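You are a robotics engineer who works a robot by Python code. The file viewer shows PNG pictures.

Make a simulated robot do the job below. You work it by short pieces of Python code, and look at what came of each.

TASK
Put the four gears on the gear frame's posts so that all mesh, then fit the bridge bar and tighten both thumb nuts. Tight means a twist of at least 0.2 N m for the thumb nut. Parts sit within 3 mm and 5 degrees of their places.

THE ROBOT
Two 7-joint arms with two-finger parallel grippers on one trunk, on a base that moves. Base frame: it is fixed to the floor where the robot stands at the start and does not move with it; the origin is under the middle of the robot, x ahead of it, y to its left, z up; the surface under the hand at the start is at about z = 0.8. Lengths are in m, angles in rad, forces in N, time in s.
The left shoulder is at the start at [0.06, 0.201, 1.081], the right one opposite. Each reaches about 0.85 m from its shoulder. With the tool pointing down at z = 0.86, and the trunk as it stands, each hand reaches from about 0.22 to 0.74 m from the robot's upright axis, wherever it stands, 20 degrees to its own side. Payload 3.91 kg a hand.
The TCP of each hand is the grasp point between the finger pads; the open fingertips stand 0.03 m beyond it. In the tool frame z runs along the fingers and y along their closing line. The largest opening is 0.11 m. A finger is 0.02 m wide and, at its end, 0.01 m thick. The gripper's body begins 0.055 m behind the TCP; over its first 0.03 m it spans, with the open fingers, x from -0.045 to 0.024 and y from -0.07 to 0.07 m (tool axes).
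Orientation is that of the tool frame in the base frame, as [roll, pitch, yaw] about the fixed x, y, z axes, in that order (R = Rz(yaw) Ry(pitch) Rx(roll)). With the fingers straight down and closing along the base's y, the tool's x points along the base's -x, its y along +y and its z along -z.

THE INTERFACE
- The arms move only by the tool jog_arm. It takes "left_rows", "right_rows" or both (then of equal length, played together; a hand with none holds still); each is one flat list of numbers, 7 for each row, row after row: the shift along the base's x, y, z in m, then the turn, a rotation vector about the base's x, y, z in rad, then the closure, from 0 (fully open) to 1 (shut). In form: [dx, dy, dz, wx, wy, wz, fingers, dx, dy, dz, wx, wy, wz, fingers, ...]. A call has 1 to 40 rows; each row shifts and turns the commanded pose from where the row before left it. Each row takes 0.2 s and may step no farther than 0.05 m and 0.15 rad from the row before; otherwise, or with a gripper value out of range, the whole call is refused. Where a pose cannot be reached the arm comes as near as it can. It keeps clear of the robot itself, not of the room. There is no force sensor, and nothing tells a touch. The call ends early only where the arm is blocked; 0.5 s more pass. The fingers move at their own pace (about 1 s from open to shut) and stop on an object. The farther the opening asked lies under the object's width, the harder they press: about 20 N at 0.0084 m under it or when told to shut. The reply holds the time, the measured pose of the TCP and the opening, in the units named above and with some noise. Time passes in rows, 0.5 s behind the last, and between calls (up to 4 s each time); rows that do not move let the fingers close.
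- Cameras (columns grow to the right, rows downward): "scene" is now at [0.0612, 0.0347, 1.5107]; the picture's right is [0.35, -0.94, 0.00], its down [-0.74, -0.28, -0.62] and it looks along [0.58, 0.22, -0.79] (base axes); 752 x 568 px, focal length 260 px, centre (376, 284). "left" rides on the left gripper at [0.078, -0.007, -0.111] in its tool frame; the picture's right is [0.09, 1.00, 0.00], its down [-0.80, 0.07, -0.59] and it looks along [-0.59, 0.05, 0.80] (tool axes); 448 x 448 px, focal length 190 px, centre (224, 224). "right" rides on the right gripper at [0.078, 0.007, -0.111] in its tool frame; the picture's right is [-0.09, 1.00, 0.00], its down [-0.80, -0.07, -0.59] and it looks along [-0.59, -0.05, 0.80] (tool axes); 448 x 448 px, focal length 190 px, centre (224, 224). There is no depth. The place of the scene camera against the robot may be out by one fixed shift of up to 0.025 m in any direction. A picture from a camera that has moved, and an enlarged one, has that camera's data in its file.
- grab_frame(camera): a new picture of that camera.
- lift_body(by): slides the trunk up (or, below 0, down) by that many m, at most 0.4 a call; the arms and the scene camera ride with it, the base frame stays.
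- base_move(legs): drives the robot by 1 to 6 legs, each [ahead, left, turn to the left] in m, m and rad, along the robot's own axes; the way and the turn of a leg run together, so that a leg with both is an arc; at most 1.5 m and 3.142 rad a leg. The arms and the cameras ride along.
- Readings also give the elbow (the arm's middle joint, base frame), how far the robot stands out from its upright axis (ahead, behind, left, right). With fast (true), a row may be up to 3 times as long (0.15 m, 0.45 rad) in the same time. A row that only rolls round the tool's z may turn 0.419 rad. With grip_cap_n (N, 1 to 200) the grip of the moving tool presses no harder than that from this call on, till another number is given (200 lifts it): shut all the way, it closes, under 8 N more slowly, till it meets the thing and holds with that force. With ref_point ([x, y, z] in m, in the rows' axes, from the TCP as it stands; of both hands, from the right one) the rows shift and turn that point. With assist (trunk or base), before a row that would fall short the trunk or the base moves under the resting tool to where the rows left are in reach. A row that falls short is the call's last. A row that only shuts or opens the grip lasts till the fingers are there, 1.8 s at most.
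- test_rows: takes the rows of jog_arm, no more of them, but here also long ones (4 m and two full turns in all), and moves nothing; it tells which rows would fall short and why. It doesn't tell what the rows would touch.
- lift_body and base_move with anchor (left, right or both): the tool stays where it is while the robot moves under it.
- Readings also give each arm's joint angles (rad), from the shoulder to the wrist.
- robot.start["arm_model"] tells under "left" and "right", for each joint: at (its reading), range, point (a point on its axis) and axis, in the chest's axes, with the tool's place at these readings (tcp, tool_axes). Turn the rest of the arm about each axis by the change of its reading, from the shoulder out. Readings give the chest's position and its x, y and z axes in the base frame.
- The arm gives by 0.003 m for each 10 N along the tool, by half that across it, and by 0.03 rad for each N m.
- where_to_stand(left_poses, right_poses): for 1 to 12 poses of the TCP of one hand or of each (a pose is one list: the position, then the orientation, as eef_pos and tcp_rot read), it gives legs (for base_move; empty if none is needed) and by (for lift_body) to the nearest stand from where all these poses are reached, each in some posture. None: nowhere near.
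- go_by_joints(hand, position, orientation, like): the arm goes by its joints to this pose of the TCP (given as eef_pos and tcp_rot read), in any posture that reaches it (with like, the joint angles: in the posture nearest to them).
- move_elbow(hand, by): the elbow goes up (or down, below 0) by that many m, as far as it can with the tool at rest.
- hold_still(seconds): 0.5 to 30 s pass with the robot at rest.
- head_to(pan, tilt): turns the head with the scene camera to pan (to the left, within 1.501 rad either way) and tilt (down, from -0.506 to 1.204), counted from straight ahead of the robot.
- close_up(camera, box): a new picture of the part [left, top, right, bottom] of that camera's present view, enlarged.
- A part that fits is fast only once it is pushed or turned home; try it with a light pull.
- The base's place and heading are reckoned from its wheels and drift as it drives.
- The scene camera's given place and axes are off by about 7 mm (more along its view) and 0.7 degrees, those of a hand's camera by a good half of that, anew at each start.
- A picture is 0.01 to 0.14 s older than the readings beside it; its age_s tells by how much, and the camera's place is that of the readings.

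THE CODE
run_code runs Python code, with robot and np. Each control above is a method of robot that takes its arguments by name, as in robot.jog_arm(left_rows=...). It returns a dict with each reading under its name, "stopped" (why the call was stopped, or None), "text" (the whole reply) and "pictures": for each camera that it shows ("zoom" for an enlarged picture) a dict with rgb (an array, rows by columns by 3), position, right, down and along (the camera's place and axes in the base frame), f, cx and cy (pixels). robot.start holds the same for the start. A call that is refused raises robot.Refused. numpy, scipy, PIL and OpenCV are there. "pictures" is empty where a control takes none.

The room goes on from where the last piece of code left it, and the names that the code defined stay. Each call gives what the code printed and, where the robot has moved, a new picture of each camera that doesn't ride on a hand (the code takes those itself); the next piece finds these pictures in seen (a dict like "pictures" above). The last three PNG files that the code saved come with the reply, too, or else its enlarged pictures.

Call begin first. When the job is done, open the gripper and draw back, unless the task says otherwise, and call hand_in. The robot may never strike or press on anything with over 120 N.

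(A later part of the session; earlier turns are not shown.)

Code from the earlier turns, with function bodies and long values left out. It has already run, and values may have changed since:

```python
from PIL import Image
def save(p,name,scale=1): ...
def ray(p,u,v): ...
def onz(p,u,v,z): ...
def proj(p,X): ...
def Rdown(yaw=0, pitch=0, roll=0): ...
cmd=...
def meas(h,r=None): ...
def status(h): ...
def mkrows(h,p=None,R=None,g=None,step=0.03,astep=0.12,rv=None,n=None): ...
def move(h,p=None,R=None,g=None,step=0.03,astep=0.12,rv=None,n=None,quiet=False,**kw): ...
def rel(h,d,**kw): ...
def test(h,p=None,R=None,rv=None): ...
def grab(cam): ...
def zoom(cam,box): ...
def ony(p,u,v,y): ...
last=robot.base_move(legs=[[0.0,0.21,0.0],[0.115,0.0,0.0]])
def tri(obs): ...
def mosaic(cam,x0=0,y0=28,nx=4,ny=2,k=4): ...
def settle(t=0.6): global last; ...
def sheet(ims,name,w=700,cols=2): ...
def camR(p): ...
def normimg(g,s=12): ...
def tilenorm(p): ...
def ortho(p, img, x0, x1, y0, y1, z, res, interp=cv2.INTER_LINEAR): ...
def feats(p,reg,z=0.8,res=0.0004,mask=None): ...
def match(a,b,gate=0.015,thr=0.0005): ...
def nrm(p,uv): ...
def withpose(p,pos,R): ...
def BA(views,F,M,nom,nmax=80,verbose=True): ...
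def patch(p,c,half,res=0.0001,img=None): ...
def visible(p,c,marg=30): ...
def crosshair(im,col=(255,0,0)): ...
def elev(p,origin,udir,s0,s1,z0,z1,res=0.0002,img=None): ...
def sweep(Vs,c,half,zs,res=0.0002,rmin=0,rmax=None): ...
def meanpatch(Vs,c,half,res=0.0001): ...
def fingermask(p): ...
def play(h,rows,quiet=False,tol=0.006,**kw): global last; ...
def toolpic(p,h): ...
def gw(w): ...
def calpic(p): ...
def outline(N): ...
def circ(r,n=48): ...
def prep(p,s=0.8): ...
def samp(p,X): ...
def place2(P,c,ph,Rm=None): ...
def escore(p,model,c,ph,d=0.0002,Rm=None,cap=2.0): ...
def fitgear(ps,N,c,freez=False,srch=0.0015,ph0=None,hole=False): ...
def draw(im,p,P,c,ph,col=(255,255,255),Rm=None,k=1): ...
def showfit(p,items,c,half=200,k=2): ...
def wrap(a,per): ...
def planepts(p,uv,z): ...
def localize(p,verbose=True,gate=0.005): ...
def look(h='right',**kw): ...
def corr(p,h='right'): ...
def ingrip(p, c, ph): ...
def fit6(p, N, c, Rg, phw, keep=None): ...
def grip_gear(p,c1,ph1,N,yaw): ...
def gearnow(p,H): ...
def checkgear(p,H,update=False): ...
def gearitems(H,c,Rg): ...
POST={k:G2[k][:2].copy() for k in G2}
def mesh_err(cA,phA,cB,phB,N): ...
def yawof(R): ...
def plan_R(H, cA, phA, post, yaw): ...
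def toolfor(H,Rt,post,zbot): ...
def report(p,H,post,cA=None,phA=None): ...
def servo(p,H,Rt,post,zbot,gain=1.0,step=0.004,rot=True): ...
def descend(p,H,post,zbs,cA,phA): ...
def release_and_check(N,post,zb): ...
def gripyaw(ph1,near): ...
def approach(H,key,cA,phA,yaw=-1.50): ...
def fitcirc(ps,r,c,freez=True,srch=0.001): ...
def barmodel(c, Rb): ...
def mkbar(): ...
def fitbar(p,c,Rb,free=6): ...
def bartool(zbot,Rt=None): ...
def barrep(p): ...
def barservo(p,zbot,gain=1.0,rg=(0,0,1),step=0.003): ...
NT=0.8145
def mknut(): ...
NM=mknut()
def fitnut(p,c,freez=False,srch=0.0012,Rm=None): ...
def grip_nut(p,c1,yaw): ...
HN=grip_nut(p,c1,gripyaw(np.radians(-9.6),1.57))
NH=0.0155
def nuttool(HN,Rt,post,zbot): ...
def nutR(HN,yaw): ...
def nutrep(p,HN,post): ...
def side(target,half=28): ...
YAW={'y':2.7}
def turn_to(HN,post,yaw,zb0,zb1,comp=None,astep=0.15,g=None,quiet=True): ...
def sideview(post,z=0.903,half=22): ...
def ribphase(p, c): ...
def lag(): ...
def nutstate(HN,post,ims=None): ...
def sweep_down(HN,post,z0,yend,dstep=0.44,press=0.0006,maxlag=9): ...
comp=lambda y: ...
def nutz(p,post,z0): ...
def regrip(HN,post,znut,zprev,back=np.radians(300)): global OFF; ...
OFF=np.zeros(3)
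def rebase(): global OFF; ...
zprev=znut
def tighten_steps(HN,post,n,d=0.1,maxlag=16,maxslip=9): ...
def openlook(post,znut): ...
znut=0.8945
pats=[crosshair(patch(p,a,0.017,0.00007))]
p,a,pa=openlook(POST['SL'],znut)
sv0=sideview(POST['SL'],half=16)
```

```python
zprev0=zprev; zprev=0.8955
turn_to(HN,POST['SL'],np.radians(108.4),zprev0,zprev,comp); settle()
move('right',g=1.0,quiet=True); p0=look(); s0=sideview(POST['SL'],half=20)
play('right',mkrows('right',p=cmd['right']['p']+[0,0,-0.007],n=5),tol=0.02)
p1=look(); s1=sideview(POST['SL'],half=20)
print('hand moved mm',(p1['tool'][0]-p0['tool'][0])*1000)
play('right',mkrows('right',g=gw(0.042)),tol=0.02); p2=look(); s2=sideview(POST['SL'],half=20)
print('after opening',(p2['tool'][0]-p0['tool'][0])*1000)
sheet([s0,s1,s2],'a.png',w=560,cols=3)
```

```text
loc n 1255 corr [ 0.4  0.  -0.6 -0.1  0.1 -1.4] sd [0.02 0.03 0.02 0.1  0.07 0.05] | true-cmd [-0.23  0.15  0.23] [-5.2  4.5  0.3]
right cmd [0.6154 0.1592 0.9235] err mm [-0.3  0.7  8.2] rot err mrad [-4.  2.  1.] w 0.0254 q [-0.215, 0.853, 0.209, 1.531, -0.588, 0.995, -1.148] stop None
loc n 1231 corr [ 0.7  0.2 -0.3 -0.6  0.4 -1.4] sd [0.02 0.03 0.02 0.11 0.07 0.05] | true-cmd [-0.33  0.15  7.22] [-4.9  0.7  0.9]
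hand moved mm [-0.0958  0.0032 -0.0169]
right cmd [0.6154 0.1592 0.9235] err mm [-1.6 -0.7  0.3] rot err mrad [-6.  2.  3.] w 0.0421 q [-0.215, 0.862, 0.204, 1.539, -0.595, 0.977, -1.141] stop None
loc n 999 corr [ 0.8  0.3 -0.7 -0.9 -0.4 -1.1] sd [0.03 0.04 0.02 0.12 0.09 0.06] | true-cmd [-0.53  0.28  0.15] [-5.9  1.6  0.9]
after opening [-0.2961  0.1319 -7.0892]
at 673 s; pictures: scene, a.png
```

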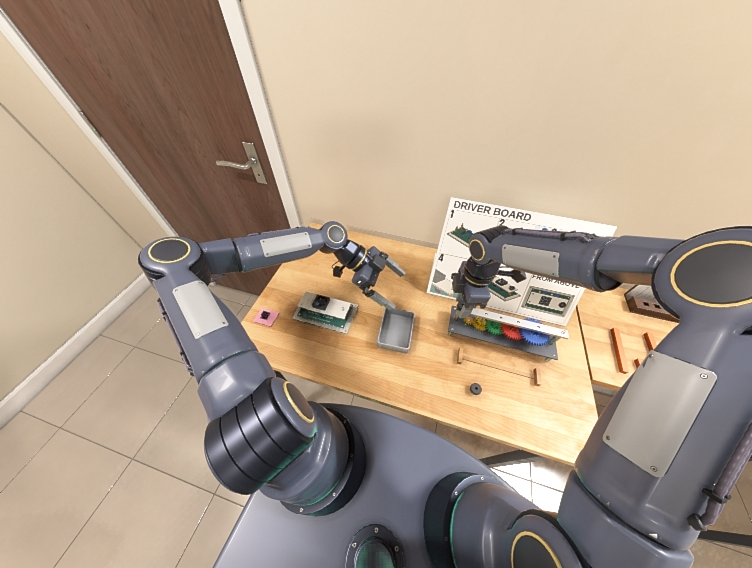

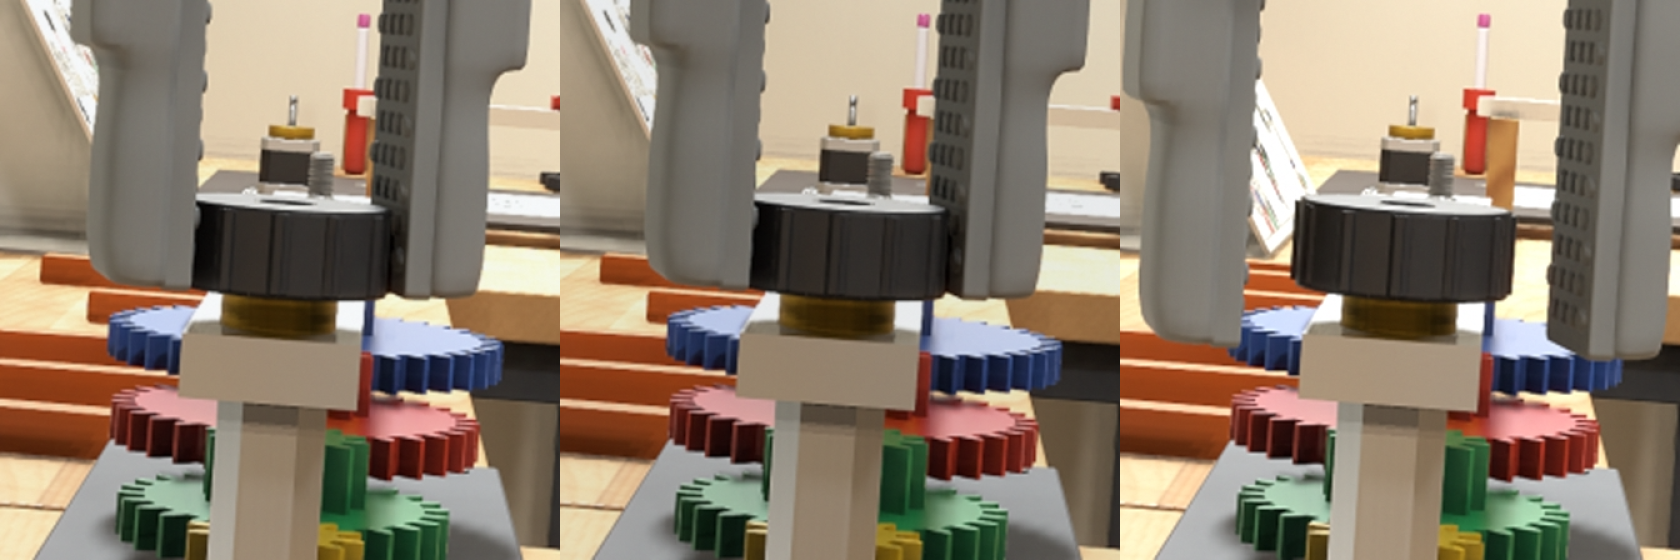

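```python
move('right',p=cmd['right']['p']+[0,0,0.0065],step=0.003,quiet=True); zprev=0.895
turn_to(HN,POST['SL'],YAW['y'],zprev,zprev,comp); p=look()
move('right',g=1.0,quiet=True); settle()
p=tighten_steps(HN,POST['SL'],5,d=0.06,maxslip=20,maxlag=25)
p,a,pa=openlook(POST['SL'],0.8953); print(a,np.degrees(pa),np.degrees(ribphase(p,a)))
sv1=sideview(POST['SL'],half=16); sheet([sv0,sv1],'b.png',w=700)
```

```text
loc n 1013 corr [-0.3  0.7  0.3 -1.  -0.4 -1.3] sd [0.03 0.04 0.02 0.12 0.09 0.06] | true-cmd [-0.3   0.23 -0.21] [-6.   1.7  0.9]
yaw 1.83 rib vs tool 1.9 world 2.4 lag 9.1 w 0.0258 nut xy [-0.08 -0.01] err [-0.3  0.3  0.4]
yaw 1.77 rib vs tool 1.8 world -1.1 lag 9.4 w 0.0258 nut xy [-0.12  0.03] err [-0.2  0.4  0.4]
yaw 1.71 rib vs tool 2.3 world -4.3 lag 4.4 w 0.0258 nut xy [-0.11  0.  ] err [-0.3  0.4  0.3]
yaw 1.65 rib vs tool 2.4 world -7.4 lag 8.9 w 0.0258 nut xy [-0.13  0.06] err [-0.2  0.5  0.4]
yaw 1.59 rib vs tool 5.3 world -8.0 lag 8.6 w 0.0257 nut xy [-0.1  0.1] err [-0.4  0.7  0.3]
loc n 1120 corr [-0.1 -0.4 -1.2  0.3 -0.2 -1.2] sd [0.03 0.03 0.02 0.12 0.1  0.06] | true-cmd [-1.05  0.5   0.03] [-1.9 -1.2 -0.4]
[0.615  0.1593 0.9108] -8.325854782984248 -8.006555945888435
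at 685 s; pictures: scene, a.png, b.png
```

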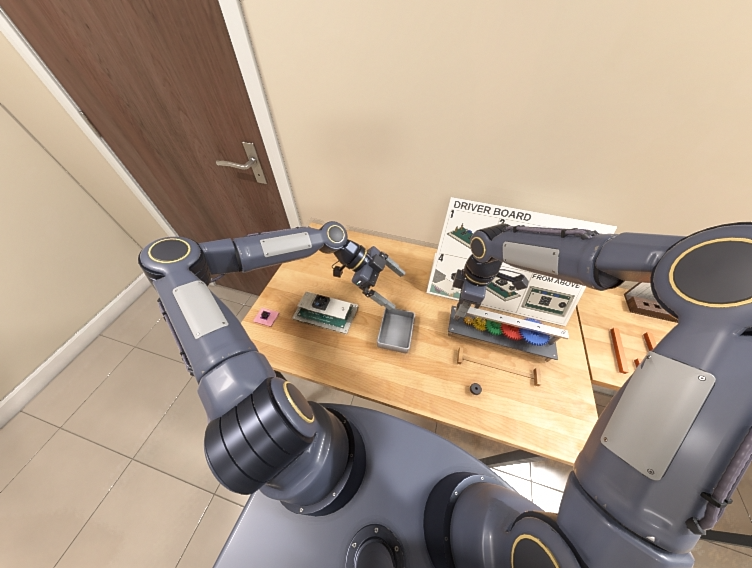

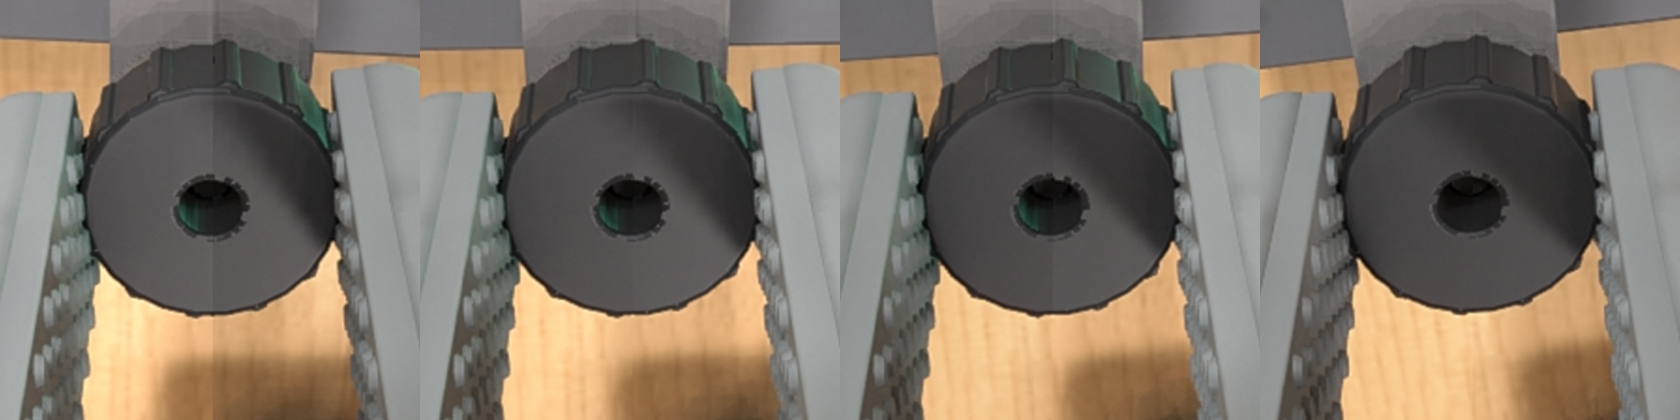

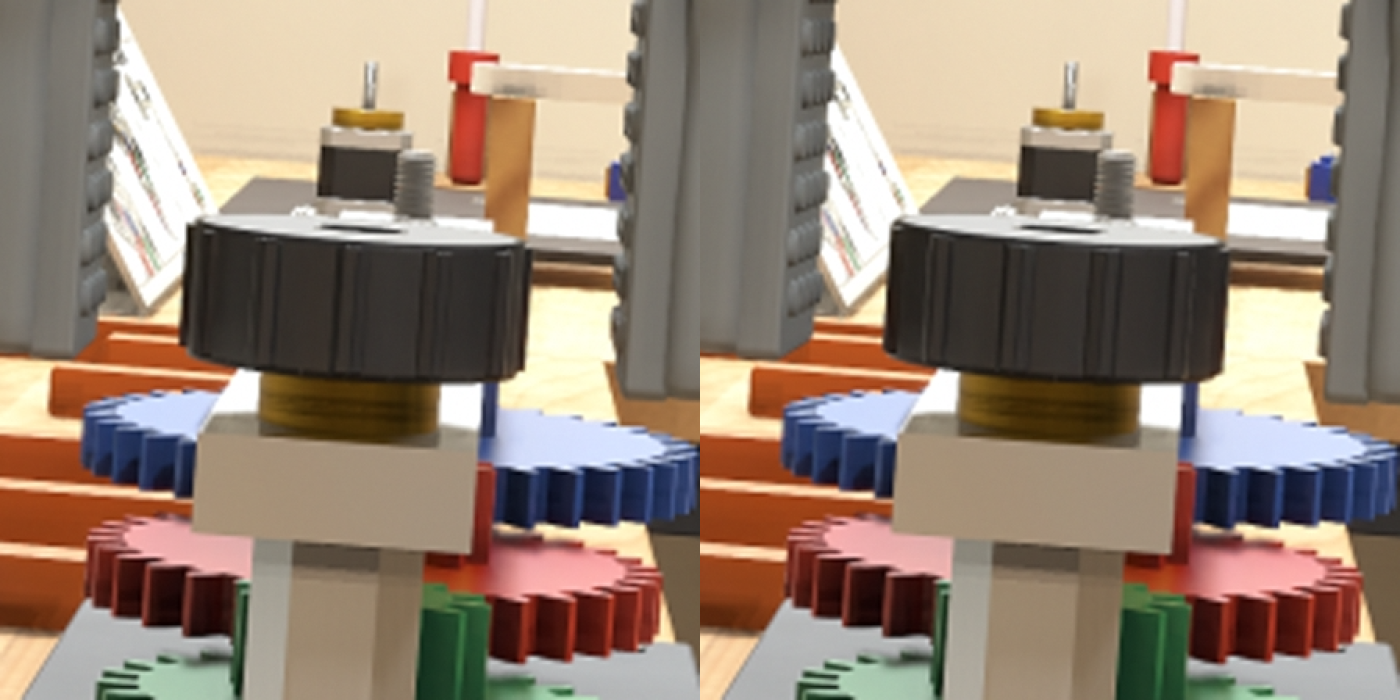

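```python
rel('right',[0,0,0.03],step=0.008,quiet=True); rel('right',[0,0,0.03],quiet=True)
move('right',p=[0.50,0.09,0.99],R=Rdown(1.57),g=gw(0.045),quiet=True)
move('right',p=[0.446,0.0724,0.95],quiet=True)
move('right',p=[0.446,0.0724,0.86],step=0.015)
p=look()
c1,ph1,s=fitnut(p,[0.4462,0.0724,NT],srch=0.0015); print(c1,np.degrees(ph1),s)
Image.fromarray(showfit(p,[(NM[0],c1,ph1,(255,0,0))],c1,120,3)).save('a.png')
```

```text
right cmd [0.446  0.0724 0.86  ] err mm [-1.1  0.4  0.1] rot err mrad [-3.  2. -0.] w 0.0445 q [-0.253, 0.654, -0.056, 2.264, -0.829, 0.428, -0.571] stop None
loc n 558 corr [-0.6  0.3 -0.4  0.4  0.8 -0.6] sd [0.05 0.06 0.03 0.34 0.26 0.11] | true-cmd [-1.13 -0.06  0.21] [-2.5  1.1 -1. ]
[0.4461 0.0727 0.8145] -5.7086951239843255 1.3056713342666626
at 692 s; pictures: scene, a.png
```

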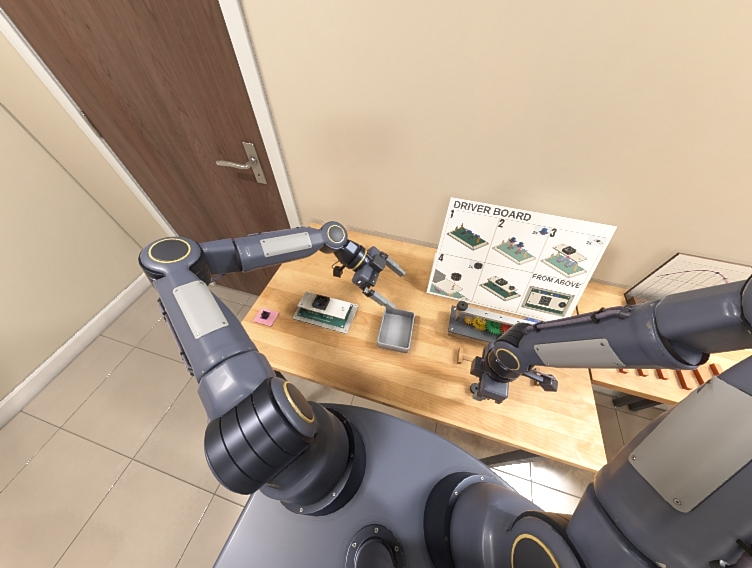

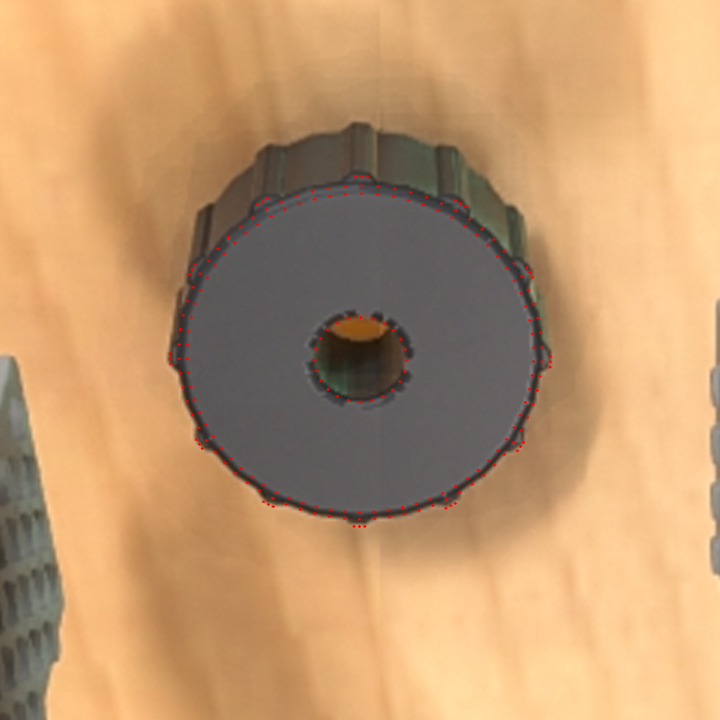

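```python
HN=grip_nut(p,c1,gripyaw(ph1,1.6))
rel('right',[0,0,0.02],step=0.006,quiet=True); rel('right',[0,0,0.13],step=0.02,quiet=True)
p=look(); c,Rg=gearnow(p,HN); a,pa,s=fitnut(p,c); print((a-c)*1000,s)
assert np.linalg.norm(a-c)<0.0005 and s>1
Rt=nutR(HN,2.6); YAW['y']=2.6
test('right',p=nuttool(HN,Rt,POST['SR'],0.95),R=Rt)
move('right',p=nuttool(HN,Rt,POST['SR'],0.95),R=Rt)
move('right',p=nuttool(HN,Rt,POST['SR'],0.917),step=0.01)
print([l for l in last['text'].split('\n') if 'allow' in l])
test('right',rv=[0,0,-5.236])
Ro=Rdown(-1.05,-0.85)
Po=np.array([0.525,0.10,0.935])
test('left',p=[0.53,0.25,1.0],R=Ro)
test('left',p=Po,R=Ro)
```

```text
loc n 502 corr [-0.   0.1 -0.1  0.3  0.4  0.9] sd [0.05 0.05 0.03 0.32 0.25 0.12] | true-cmd [-1.13 -0.07  0.35] [-7.2  4.8  1.3]
loc n 461 corr [ 0.9  0.1 -0.5 -0.5  1.2  0.2] sd [0.04 0.06 0.03 0.37 0.24 0.13] | true-cmd [-1.46  0.58  0.81] [-7.4  5.5  1.4]
before closing [0.4461 0.0727 0.8145] -5.914394475141638 tool [0.4458 0.0733 0.8343]
loc n 520 corr [ 0.3  0.1 -0.6 -0.4  0.2  0.2] sd [0.04 0.05 0.03 0.37 0.22 0.12] | true-cmd [-1.1   0.    0.23] [-5.4  0.4  1.3]
right cmd [0.4473 0.0727 0.8335] err mm [-1.9  0.4  0.4] rot err mrad [-4.  0.  1.] w 0.0254 q [-0.26, 0.749, -0.098, 2.251, -0.951, 0.346, -0.621] stop None
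gripped [0.4463 0.0726 0.8145] -8.275270278718017 1.3444910049438477
in tool [ 0.0922 -0.0729 19.1796] axis [   2.9687   -0.2218 -999.9956]
loc n 1244 corr [-0.1  0.1 -0.  -1.5 -0.   0.5] sd [0.06 0.05 0.03 0.18 0.18 0.04] | true-cmd [-1.25  0.73  1.  ] [-6.4  0.1  1.3]
[ 0.0309 -0.0252  0.    ] 1.3759211301803589
every row is in reach
right cmd [ 0.6325 -0.0966  0.9847] err mm [-0.9 -1.2 -0.8] rot err mrad [-6.  1.  3.] w 0.0254 q [0.307, 0.583, 0.267, 1.484, -0.564, 1.122, -2.433] stop None
right cmd [ 0.6325 -0.0966  0.9517] err mm [ 0.5 -0.4  0.9] rot err mrad [-5.  3.  1.] w 0.0254 q [0.318, 0.635, 0.25, 1.511, -0.588, 1.044, -2.412] stop None
["right joints allow a turn about the tool's z of: [6.283, -0.698]"]
every row is in reach
every row is in reach
every row is in reach
at 704 s; pictures: scene, 2683_zoom.png, 2684_zoom.png, 2685_zoom.png
```

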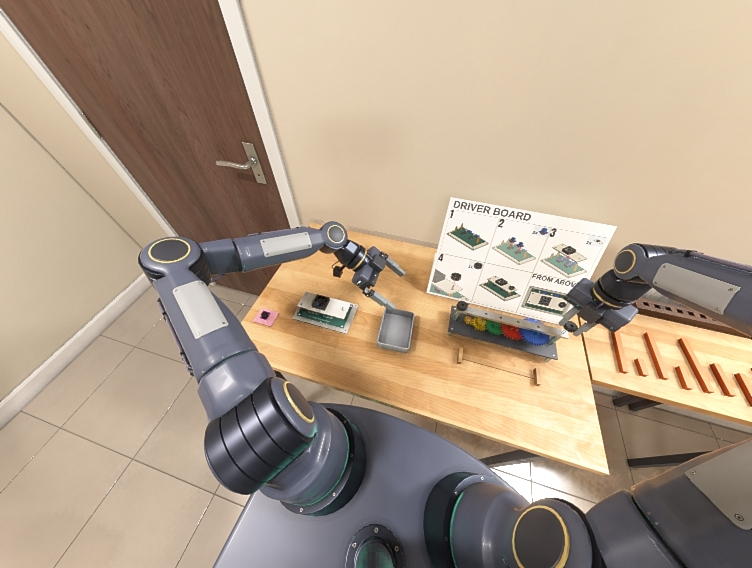

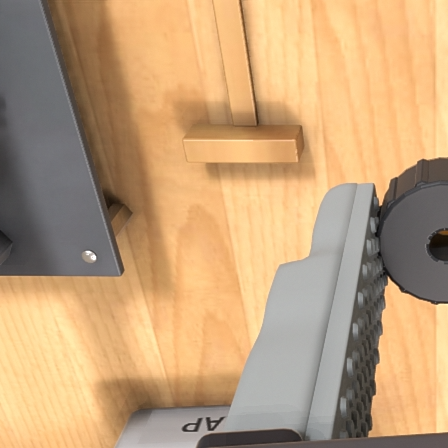

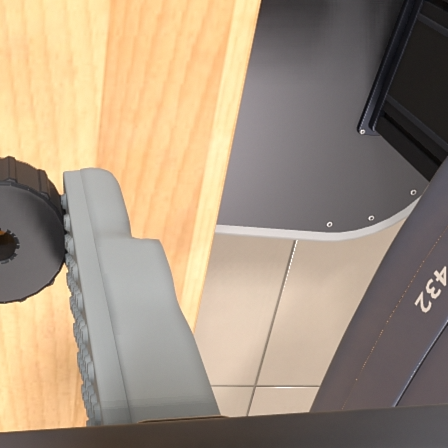

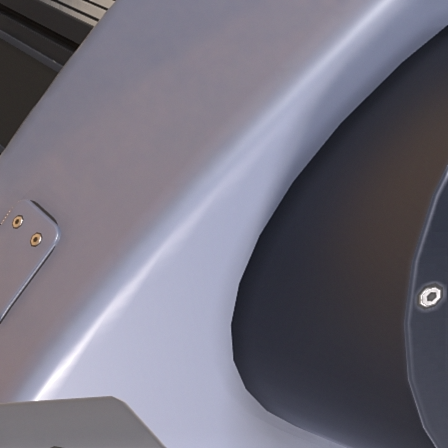

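```python
move('left',p=[0.56,0.36,1.0],quiet=True)
move('left',p=[0.50,0.25,1.0],R=Ro,quiet=True)
move('left',p=[0.505,0.11,0.99],quiet=True)
move('left',p=[0.505,0.11,0.94],step=0.02)
SRp=POST['SR']
OFF=np.zeros(3); zprev=0.917; ims=[]
for zb in (0.917,0.912,0.909,0.907):
    turn_to(HN,SRp,2.6,zprev,zb,comp); zprev=zb
    p=look(); b=nutrep(p,HN,SRp); e=b-np.array([*SRp,zb]); OFF=OFF+0.7*e
ims.append(sideview(SRp))
sheet(ims,'a.png',w=700,cols=1); print(OFF)
```

```text
left cmd [0.505 0.11  0.94 ] err mm [-1.  -2.  -1.2] rot err mrad [-1.  4. -1.] w 0.1097 q [-0.422, 0.775, 0.154, 2.182, -0.145, -0.358, -0.468] stop None
loc n 832 corr [ 0.2 -0.2 -0.5 -0.8 -0.4 -0.1] sd [0.04 0.03 0.03 0.1  0.15 0.04] | true-cmd [-0.37 -0.12  0.94] [-4.9  2.1  0.3]
  nut bottom off [-0.02 -0.29] z 0.9179 tilt [2.1 4.9] q [0.316, 0.634, 0.25, 1.51, -0.588, 1.047, -2.41]
loc n 744 corr [ 0.6 -0.  -0.4  0.1 -0.5 -0.4] sd [0.04 0.03 0.04 0.11 0.16 0.05] | true-cmd [-0.93 -0.64  0.44] [-5.   1.8  0.3]
  nut bottom off [-0.56 -0.61] z 0.9118 tilt [1.8 5. ] q [0.318, 0.642, 0.246, 1.517, -0.593, 1.031, -2.407]
loc n 770 corr [ 0.3 -0.6 -0.3 -0.3  0.1  0.6] sd [0.04 0.04 0.04 0.15 0.16 0.05] | true-cmd [-0.8  -0.65  0.6 ] [-4.4  2.2  0.2]
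  nut bottom off [-0.05 -0.18] z 0.9091 tilt [2.2 4.4] q [0.318, 0.648, 0.244, 1.517, -0.595, 1.026, -2.403]
loc n 788 corr [ 0.3 -0.8 -0.1  0.2  0.2 -0.1] sd [0.04 0.03 0.04 0.12 0.16 0.05] | true-cmd [-0.58 -0.58  0.49] [-5.1  2.   0.3]
  nut bottom off [ 0.22 -0.  ] z 0.9069 tilt [2.  5.1] q [0.318, 0.653, 0.243, 1.517, -0.597, 1.021, -2.403]
[-0.0003 -0.0008  0.0005]
at 715 s; pictures: scene, a.png
```

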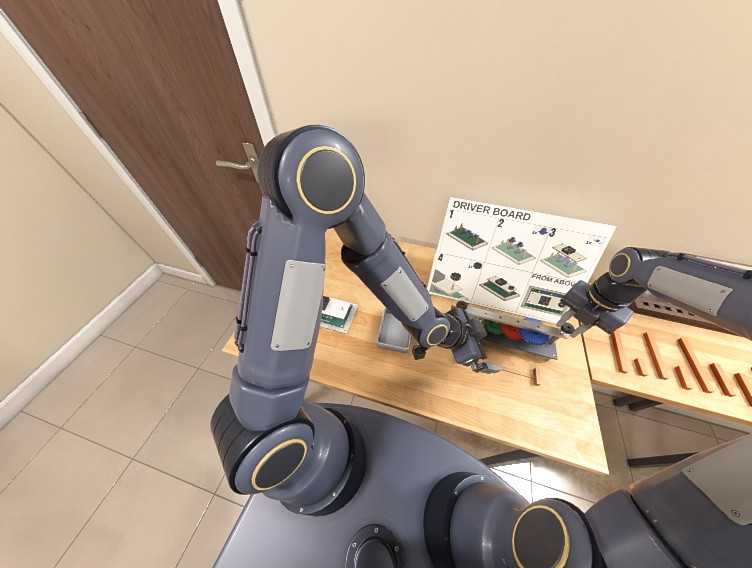

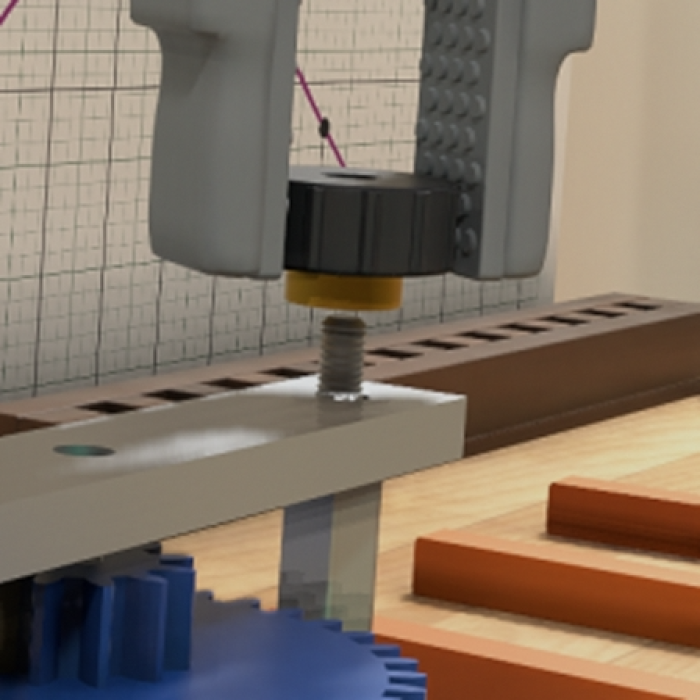

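```python
ims=[]
for zb in (0.904,0.901,0.8985,0.897):
    turn_to(HN,SRp,2.6,zprev,zb,comp); zprev=zb
    p=look(); b=nutrep(p,HN,SRp); c,Rg=gearnow(p,HN); a,pa,s=fitnut(p,c,srch=0.0006); print('  slip',((a-c)*1000).round(2))
    if b[2]-zb>0.0012: break
ims.append(sideview(SRp))
assert b[2]<0.8995
for y,zb in ((1.29,0.897),(-0.02,0.8968),(-1.33,0.8966),(-2.636,0.8964)):
    turn_to(HN,SRp,y,zprev,zb,comp,astep=0.12); zprev=zb
    p,b=nutstate(HN,SRp)
ims.append(sideview(SRp))
sheet(ims,'a.png',w=700,cols=2)
```

```text
loc n 741 corr [ 0.1  0.1  0.1 -0.1 -0.5  0.3] sd [0.04 0.04 0.04 0.13 0.17 0.05] | true-cmd [-1.12 -0.41  0.95] [-4.8  2.   0.4]
  nut bottom off [-0.48  0.18] z 0.9044 tilt [2.  4.8] q [0.319, 0.654, 0.241, 1.522, -0.6, 1.014, -2.4]
  slip [0.07 0.09 0.  ]
loc n 718 corr [-0.7  0.2 -0.   0.7 -0.6 -1. ] sd [0.04 0.07 0.04 0.24 0.19 0.06] | true-cmd [-0.74 -0.31  0.34] [-4.6  2.   0.2]
  nut bottom off [-0.1   0.29] z 0.9008 tilt [2.  4.6] q [0.319, 0.661, 0.239, 1.524, -0.602, 1.007, -2.398]
  slip [0.07 0.1  0.  ]
loc n 746 corr [ 0.5 -0.3 -0.  -0.5  0.1 -0.1] sd [0.04 0.04 0.04 0.14 0.17 0.05] | true-cmd [-0.98 -0.56  1.21] [-4.6  1.   0.3]
  nut bottom off [-0.31  0.04] z 0.8992 tilt [1.  4.6] q [0.321, 0.663, 0.239, 1.525, -0.604, 1.002, -2.398]
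  slip [0.24 0.04 0.  ]
loc n 758 corr [ 0.4 -0.3  0.1 -0.2 -1.  -0.1] sd [0.04 0.04 0.04 0.13 0.17 0.05] | true-cmd [-0.94 -0.55  2.74] [-4.7  1.7  0.3]
  nut bottom off [-0.29  0.05] z 0.8992 tilt [1.7 4.7] q [0.321, 0.667, 0.239, 1.52, -0.604, 1.004, -2.398]
  slip [0.21 0.02 0.  ]
loc n 1726 corr [-0.1 -0.9 -0.3 -0.5  0.9  0. ] sd [0.03 0.02 0.02 0.07 0.11 0.03] | true-cmd [-0.37 -0.38  2.55] [-0.6  3.  -0.1]
  nut bottom off [0.03 0.36] z 0.8990 tilt [3.  0.6] q [0.138, 0.658, -0.035, 1.515, -0.407, 0.951, -1.222]
  slip [-0.09 -0.21  0.  ] rib vs tool 1.7 rib world 0.6 lag -0.1 w 0.0256
loc n 407 corr [-0.6  0.8 -0.5  0.1 -0.1 -0.8] sd [0.09 0.06 0.04 0.19 0.37 0.08] | true-cmd [ 0.05 -0.67  2.45] [-0.8 -3.4  2.1]
  nut bottom off [0.46 0.06] z 0.8987 tilt [-3.4  0.8] q [-0.058, 0.679, -0.332, 1.518, -0.176, 0.906, -0.079]
  slip [-0.13 -0.18  0.  ] rib vs tool 1.5 rib world -14.5 lag 2.1 w 0.0256
loc n 1294 corr [-0.2  1.  -0.4  0.2 -0.3 -0.5] sd [0.04 0.05 0.03 0.15 0.13 0.08] | true-cmd [ 0.06 -0.98  2.42] [-1.1 -3.8  4. ]
  nut bottom off [ 0.28 -0.26] z 0.8985 tilt [-3.8  1.1] q [-0.26, 0.749, -0.66, 1.52, 0.119, 0.901, 1.014]
  slip [-0.08 -0.04  0.  ] rib vs tool 0.5 rib world -0.5 lag 4.0 w 0.0256
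loc n 938 corr [ 1.   0.3  0.4  0.6 -0.2 -1.3] sd [0.03 0.04 0.03 0.13 0.13 0.05] | true-cmd [-0.04 -0.86  2.43] [-4.2 -1.   1.3]
  nut bottom off [-0.13 -0.25] z 0.8983 tilt [-1.   4.2] q [-0.426, 0.873, -0.969, 1.524, 0.431, 0.946, 2.103]
  slip [0.01 0.13 0.  ] rib vs tool 0.7 rib world 14.7 lag 1.3 w 0.0256
at 734 s; pictures: scene, a.png
```

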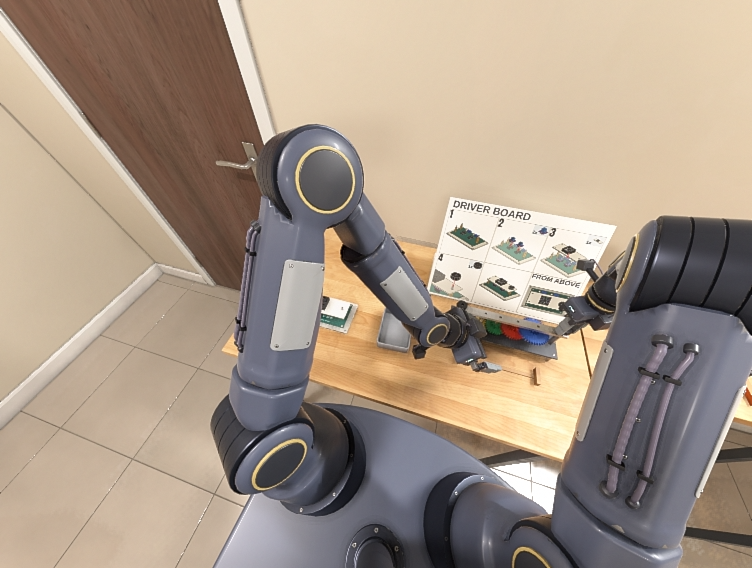

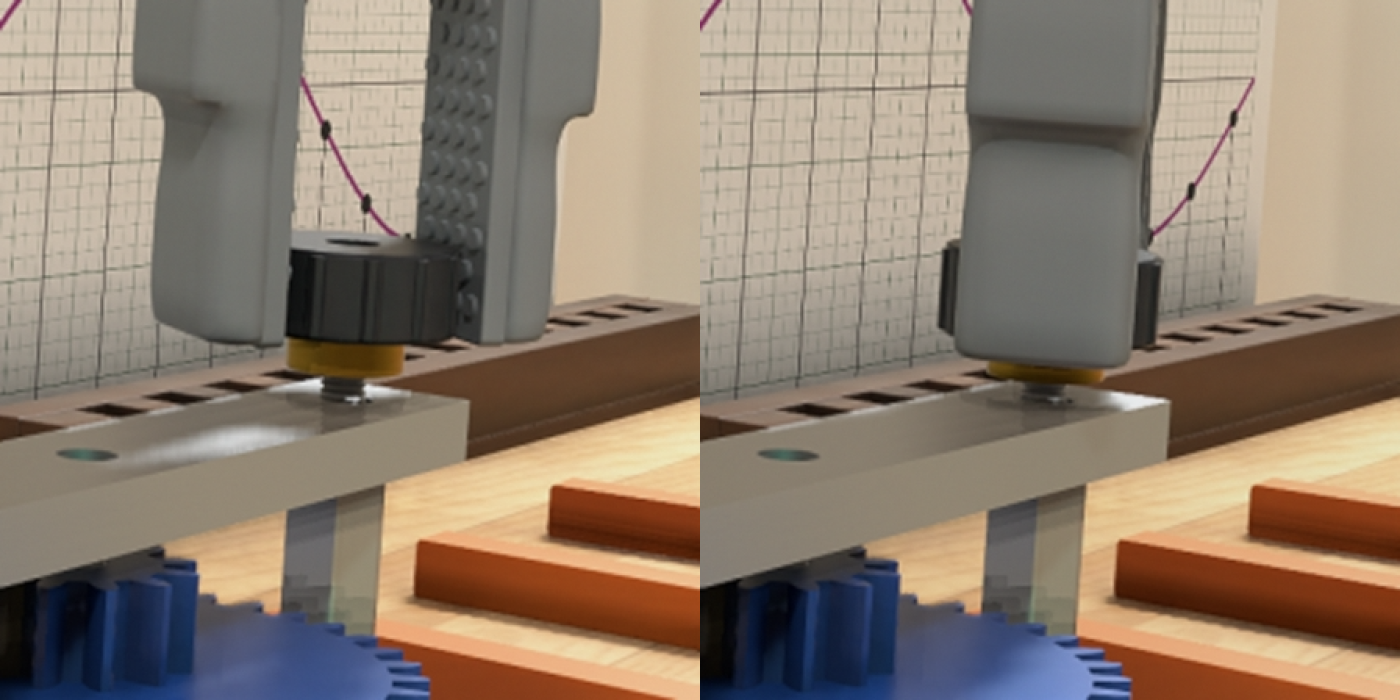

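```python
HN['t']=np.array([0,-0.00012,0.0195])
ims=[]; znut=0.8983; zprev=(cmd['right']['p']+comp(YAW['y'])+cmd['right']['R'].apply(HN['t']))[2]-NH
for k in range(3):
    regrip(HN,SRp,znut,zprev); rebase(); nutstate(HN,SRp)
    zprev=sweep_down(HN,SRp,znut,-2.636,press=0.0003,maxlag=12); p,b=nutstate(HN,SRp,ims); znut-=0.00083
    if YAW['y']>-2.6: break
sheet(ims[0::2]+ims[1::2],'a.png',w=500,cols=3)
```

```text
loc n 877 corr [-0.1 -0.1  0.3  0.1 -0.4 -0.1] sd [0.04 0.04 0.03 0.13 0.14 0.05] | true-cmd [-0.24  0.77  0.54] [-3.4 -0.1  1.1]
loc n 706 corr [ 0.6 -0.3  0.4  0.1 -0.9  0.2] sd [0.04 0.04 0.04 0.13 0.17 0.05] | true-cmd [-0.98 -0.11  1.  ] [ 1.9  2.1 -1.6]
  free err [-0.31  0.68  0.48]
loc n 682 corr [-0.2 -0.5 -0.3  0.5 -0.2  0.3] sd [0.04 0.04 0.04 0.13 0.17 0.05] | true-cmd [-0.56 -0.42  0.5 ] [ 1.9  2.1 -2.1]
  free err [ 0.38 -0.24 -0.45]
  nut underside z from two views 0.8987499999999999 0.89865 OFF [-0.5717 -0.1415  0.9507]
loc n 756 corr [-0.  -0.2  0.8 -1.1 -0.1 -0.5] sd [0.04 0.05 0.04 0.16 0.18 0.06] | true-cmd [-0.29 -0.07 -0.58] [-4.3  0.4 -2.1]
  nut bottom off [ 0.11 -0.22] z 0.8977 tilt [0.4 4.3] q [0.323, 0.665, 0.239, 1.525, -0.606, 1.0, -2.396]
  slip [-0.53  0.39  0.  ] rib vs tool 6.5 rib world -9.7 lag -2.1 w 0.0256
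lags [-2, 0, -2, 1, -2, -3, -3, 1, -3, 1, 3, -1]
loc n 958 corr [ 0.3 -0.1 -0.6 -0.5 -0.   0.3] sd [0.03 0.04 0.03 0.12 0.14 0.05] | true-cmd [ 0.42  0.   -0.16] [-2.6 -3.6  1.3]
  nut bottom off [ 0.12 -0.09] z 0.8970 tilt [-3.6  2.6] q [-0.426, 0.874, -0.97, 1.531, 0.44, 0.939, 2.096]
  slip [-0.53 -0.11  0.  ] rib vs tool 1.0 rib world -15.0 lag 1.3 w 0.0256
loc n 922 corr [ 0.2  0.1  0.1  0.4 -0.9 -0. ] sd [0.03 0.04 0.03 0.12 0.14 0.05] | true-cmd [ 0.83 -0.    0.49] [-2.4 -2.1  1.4]
loc n 706 corr [-0.  -0.2 -0.3 -0.2  1.2 -0.3] sd [0.04 0.04 0.04 0.12 0.17 0.05] | true-cmd [ 0.18 -0.53  0.91] [ 0.9  2.8 -0.8]
  free err [ 0.54 -0.52  0.91]
loc n 675 corr [ 0.6  0.  -0.4  1.3  1.1 -0.6] sd [0.04 0.04 0.04 0.13 0.17 0.05] | true-cmd [ 0.01 -0.14  0.68] [ 1.2  3.1 -1.2]
  free err [-0.12  0.34 -0.13]
  nut underside z from two views 0.89777 0.89782 OFF [ 0.484  -0.4648  0.8167]
loc n 743 corr [-0.1  0.2  0.3 -0.7  1.3 -0. ] sd [0.04 0.04 0.04 0.13 0.17 0.05] | true-cmd [-0.92  0.43 -0.11] [-6.6  1.2 -1.2]
  nut bottom off [-0.55  0.19] z 0.8974 tilt [1.2 6.6] q [0.332, 0.668, 0.253, 1.527, -0.62, 1.002, -2.386]
  slip [ 0.38 -0.07  0.  ] rib vs tool 7.7 rib world -8.4 lag -1.2 w 0.0257
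lags [-3, 0, -4, -3, 0, -3, -3, -8, -4, -4, 0, -8]
loc n 966 corr [ 0.   0.5  0.3  0.2 -0.3  0.2] sd [0.03 0.04 0.03 0.12 0.14 0.05] | true-cmd [ 0.02 -0.25  0.24] [-2.9  1.2 -7.6]
  nut bottom off [-0.45 -0.36] z 0.8966 tilt [1.2 2.9] q [-0.424, 0.878, -0.97, 1.525, 0.44, 0.946, 2.107]
  slip [0.24 0.21 0.  ] rib vs tool 1.0 rib world 14.5 lag -7.6 w 0.0257
loc n 866 corr [ 0.2  0.  -0.1  0.1 -0.7 -1.9] sd [0.04 0.04 0.03 0.13 0.14 0.05] | true-cmd [0.2  1.19 0.08] [-1.3 -3.1 -3.7]
loc n 684 corr [ 0.5 -0.7 -1.   0.1 -0.4 -0.1] sd [0.04 0.03 0.04 0.12 0.17 0.05] | true-cmd [-0.79 -0.1   0.76] [ 1.   2.6 -2.2]
  free err [-0.43 -0.08  0.76]
loc n 645 corr [ 0.9 -1.  -0.  -0.1 -0.7  1.1] sd [0.05 0.07 0.05 0.28 0.21 0.07] | true-cmd [-0.54  0.03  0.5 ] [ 1.   2.4 -2.6]
  free err [ 0.21  0.12 -0.18]
  nut underside z from two views 0.89694 0.89699 OFF [-0.3856 -0.0752  0.6874]
loc n 789 corr [ 0.9 -1.   0.   0.  -0.9  0.4] sd [0.04 0.04 0.04 0.12 0.16 0.05] | true-cmd [-0.46 -0.02 -0.23] [ 2.3  3.6 -2.2]
  nut bottom off [-0.17  0.06] z 0.8964 tilt [ 3.6 -2.3] q [0.34, 0.672, 0.26, 1.522, -0.613, 1.005, -2.393]
  slip [-0.09  0.21  0.  ] rib vs tool 6.8 rib world -9.3 lag -2.2 w 0.0253
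lags [-7, -3, -1, -2, -4, -3, -4, -5, -4, -8, -4, -5]
loc n 945 corr [ 0.2 -0.3 -0.3 -0.4 -0.1 -1.4] sd [0.03 0.04 0.03 0.12 0.14 0.05] | true-cmd [ 0.33 -0.16  0.12] [-1.   0.6 -7.4]
  nut bottom off [-0.12 -0.2 ] z 0.8956 tilt [0.6 1. ] q [-0.419, 0.878, -0.963, 1.524, 0.436, 0.944, 2.108]
  slip [-0.17  0.01  0.  ] rib vs tool 0.5 rib world 14.1 lag -7.4 w 0.0253
at 819 s; pictures: scene, a.png
```

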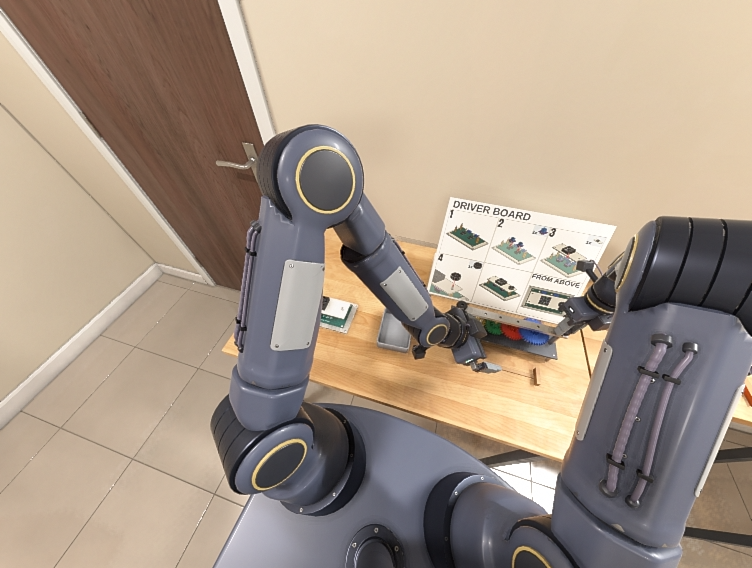

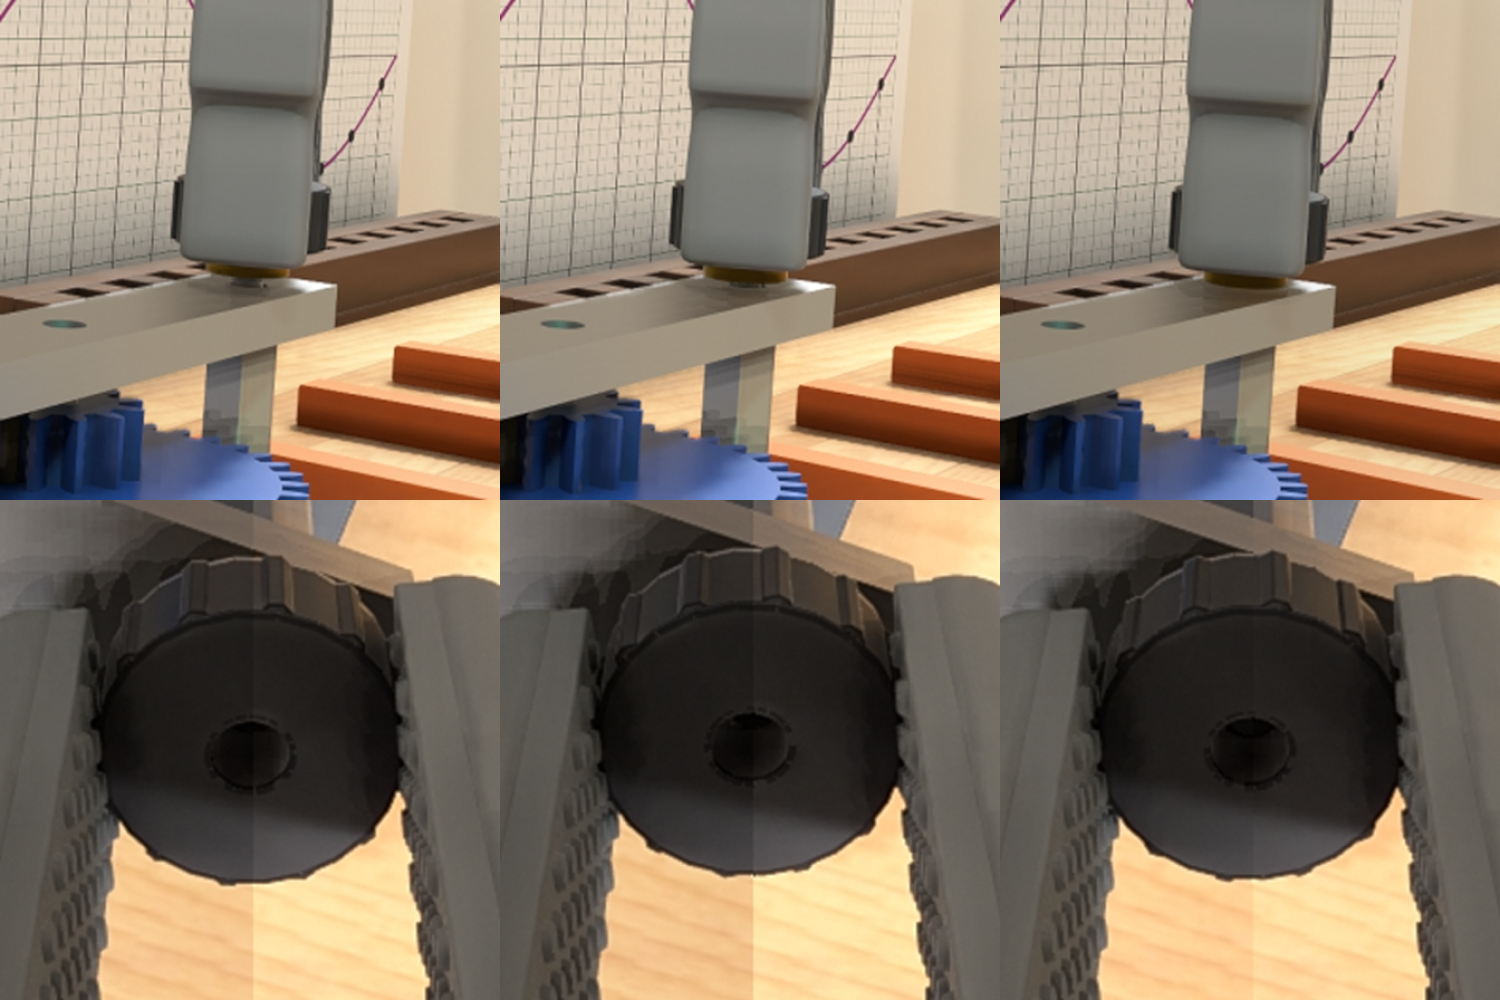

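```python
regrip(HN,SRp,0.8958,zprev); rebase(); zprev=0.8953
p=tighten_steps(HN,SRp,20,d=np.radians(15),maxslip=9.5)
Image.fromarray(sideview(SRp,half=16)).resize((700,700),Image.LANCZOS).save('b.png')
```

```text
loc n 905 corr [ 0.3  0.1 -0.3 -0.7  0.1 -2. ] sd [0.03 0.04 0.03 0.12 0.13 0.05] | true-cmd [0.99 0.38 0.92] [-0.7  1.9 -7.4]
loc n 696 corr [-0.3 -0.2 -0.5 -0.3 -0.4  0.5] sd [0.04 0.04 0.04 0.13 0.17 0.05] | true-cmd [-0.24  0.14  0.97] [ 1.7  2.7 -8.4]
  free err [0.12 0.17 0.97]
loc n 683 corr [-0.1 -0.5 -0.4  0.8  0.2 -0.2] sd [0.04 0.04 0.04 0.13 0.18 0.05] | true-cmd [-0.49  0.14  0.84] [ 1.7  2.8 -8.7]
  free err [-0.23  0.02 -0.04]
  nut underside z from two views 0.8962 0.89615 OFF [0.1118 0.1531 0.8746]
yaw 2.34 rib vs tool -2.1 world -3.2 lag -1.0 w 0.0252 nut xy [0.02 0.26] err [-0.7  0.5  0.3]
yaw 2.08 rib vs tool -0.0 world 13.9 lag -1.6 w 0.0252 nut xy [-0.07  0.22] err [-0.6  0.5  0.4]
yaw 1.81 rib vs tool -1.3 world -2.4 lag -2.7 w 0.0252 nut xy [-0.07  0.24] err [-0.4  0.6  0.3]
yaw 1.55 rib vs tool 2.4 world -13.7 lag -0.9 w 0.0252 nut xy [0.   0.31] err [-0.2  0.7  0.3]
yaw 1.29 rib vs tool 2.4 world 1.1 lag -5.7 w 0.0252 nut xy [0.07 0.23] err [-0.1  0.6  0.3]
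yaw 1.03 rib vs tool 6.3 world -10.0 lag -3.6 w 0.0252 nut xy [0.53 0.28] err [0.1 0.5 0.2]
yaw 0.77 rib vs tool -5.2 world -6.5 lag -4.7 w 0.0252 nut xy [0.58 0.2 ] err [0.3 0.4 0.2]
yaw 0.51 rib vs tool 2.6 world -13.7 lag -4.1 w 0.0252 nut xy [0.72 0.08] err [0.5 0.4 0.1]
yaw 0.24 rib vs tool 3.3 world 1.9 lag -6.5 w 0.0252 nut xy [0.64 0.05] err [0.5 0.2 0.1]
yaw -0.02 rib vs tool 0.0 world 13.7 lag -5.3 w 0.0252 nut xy [ 0.31 -0.03] err [0.7 0.1 0. ]
yaw -0.28 rib vs tool 0.9 world -0.3 lag -2.3 w 0.0252 nut xy [ 0.32 -0.22] err [ 0.6 -0.1 -0. ]
yaw -0.54 rib vs tool 0.9 world 14.7 lag -3.0 w 0.0254 nut xy [ 0.22 -0.27] err [ 0.5 -0.2 -0.1]
yaw -0.80 rib vs tool 1.2 world -0.1 lag -3.6 w 0.0254 nut xy [ 0.19 -0.31] err [ 0.6 -0.3 -0.1]
yaw -1.07 rib vs tool 0.9 world 14.5 lag -5.9 w 0.0254 nut xy [ 0.2  -0.41] err [ 0.5 -0.5 -0.1]
yaw -1.33 rib vs tool 0.4 world -0.7 lag -1.2 w 0.0254 nut xy [ 0.11 -0.4 ] err [ 0.4 -0.5 -0.1]
yaw -1.59 rib vs tool 0.8 world 14.5 lag -4.5 w 0.0254 nut xy [ 0.06 -0.47] err [ 0.4 -0.5 -0.1]
yaw -1.85 rib vs tool 0.0 world -1.0 lag -0.0 w 0.0254 nut xy [ 0.1  -0.34] err [ 0.3 -0.4 -0.1]
yaw -2.11 rib vs tool 0.6 world 14.4 lag -4.0 w 0.0257 nut xy [ 0.04 -0.38] err [ 0.2 -0.5 -0.2]
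yaw -2.37 rib vs tool 2.1 world 1.0 lag 0.1 w 0.0257 nut xy [-0.18 -0.06] err [ 0.2 -0.5 -0.2]
yaw -2.64 rib vs tool 2.5 world -13.8 lag -5.4 w 0.0257 nut xy [-0.22 -0.06] err [ 0.2 -0.3 -0.2]
at 873 s; pictures: scene, a.png, b.png
```

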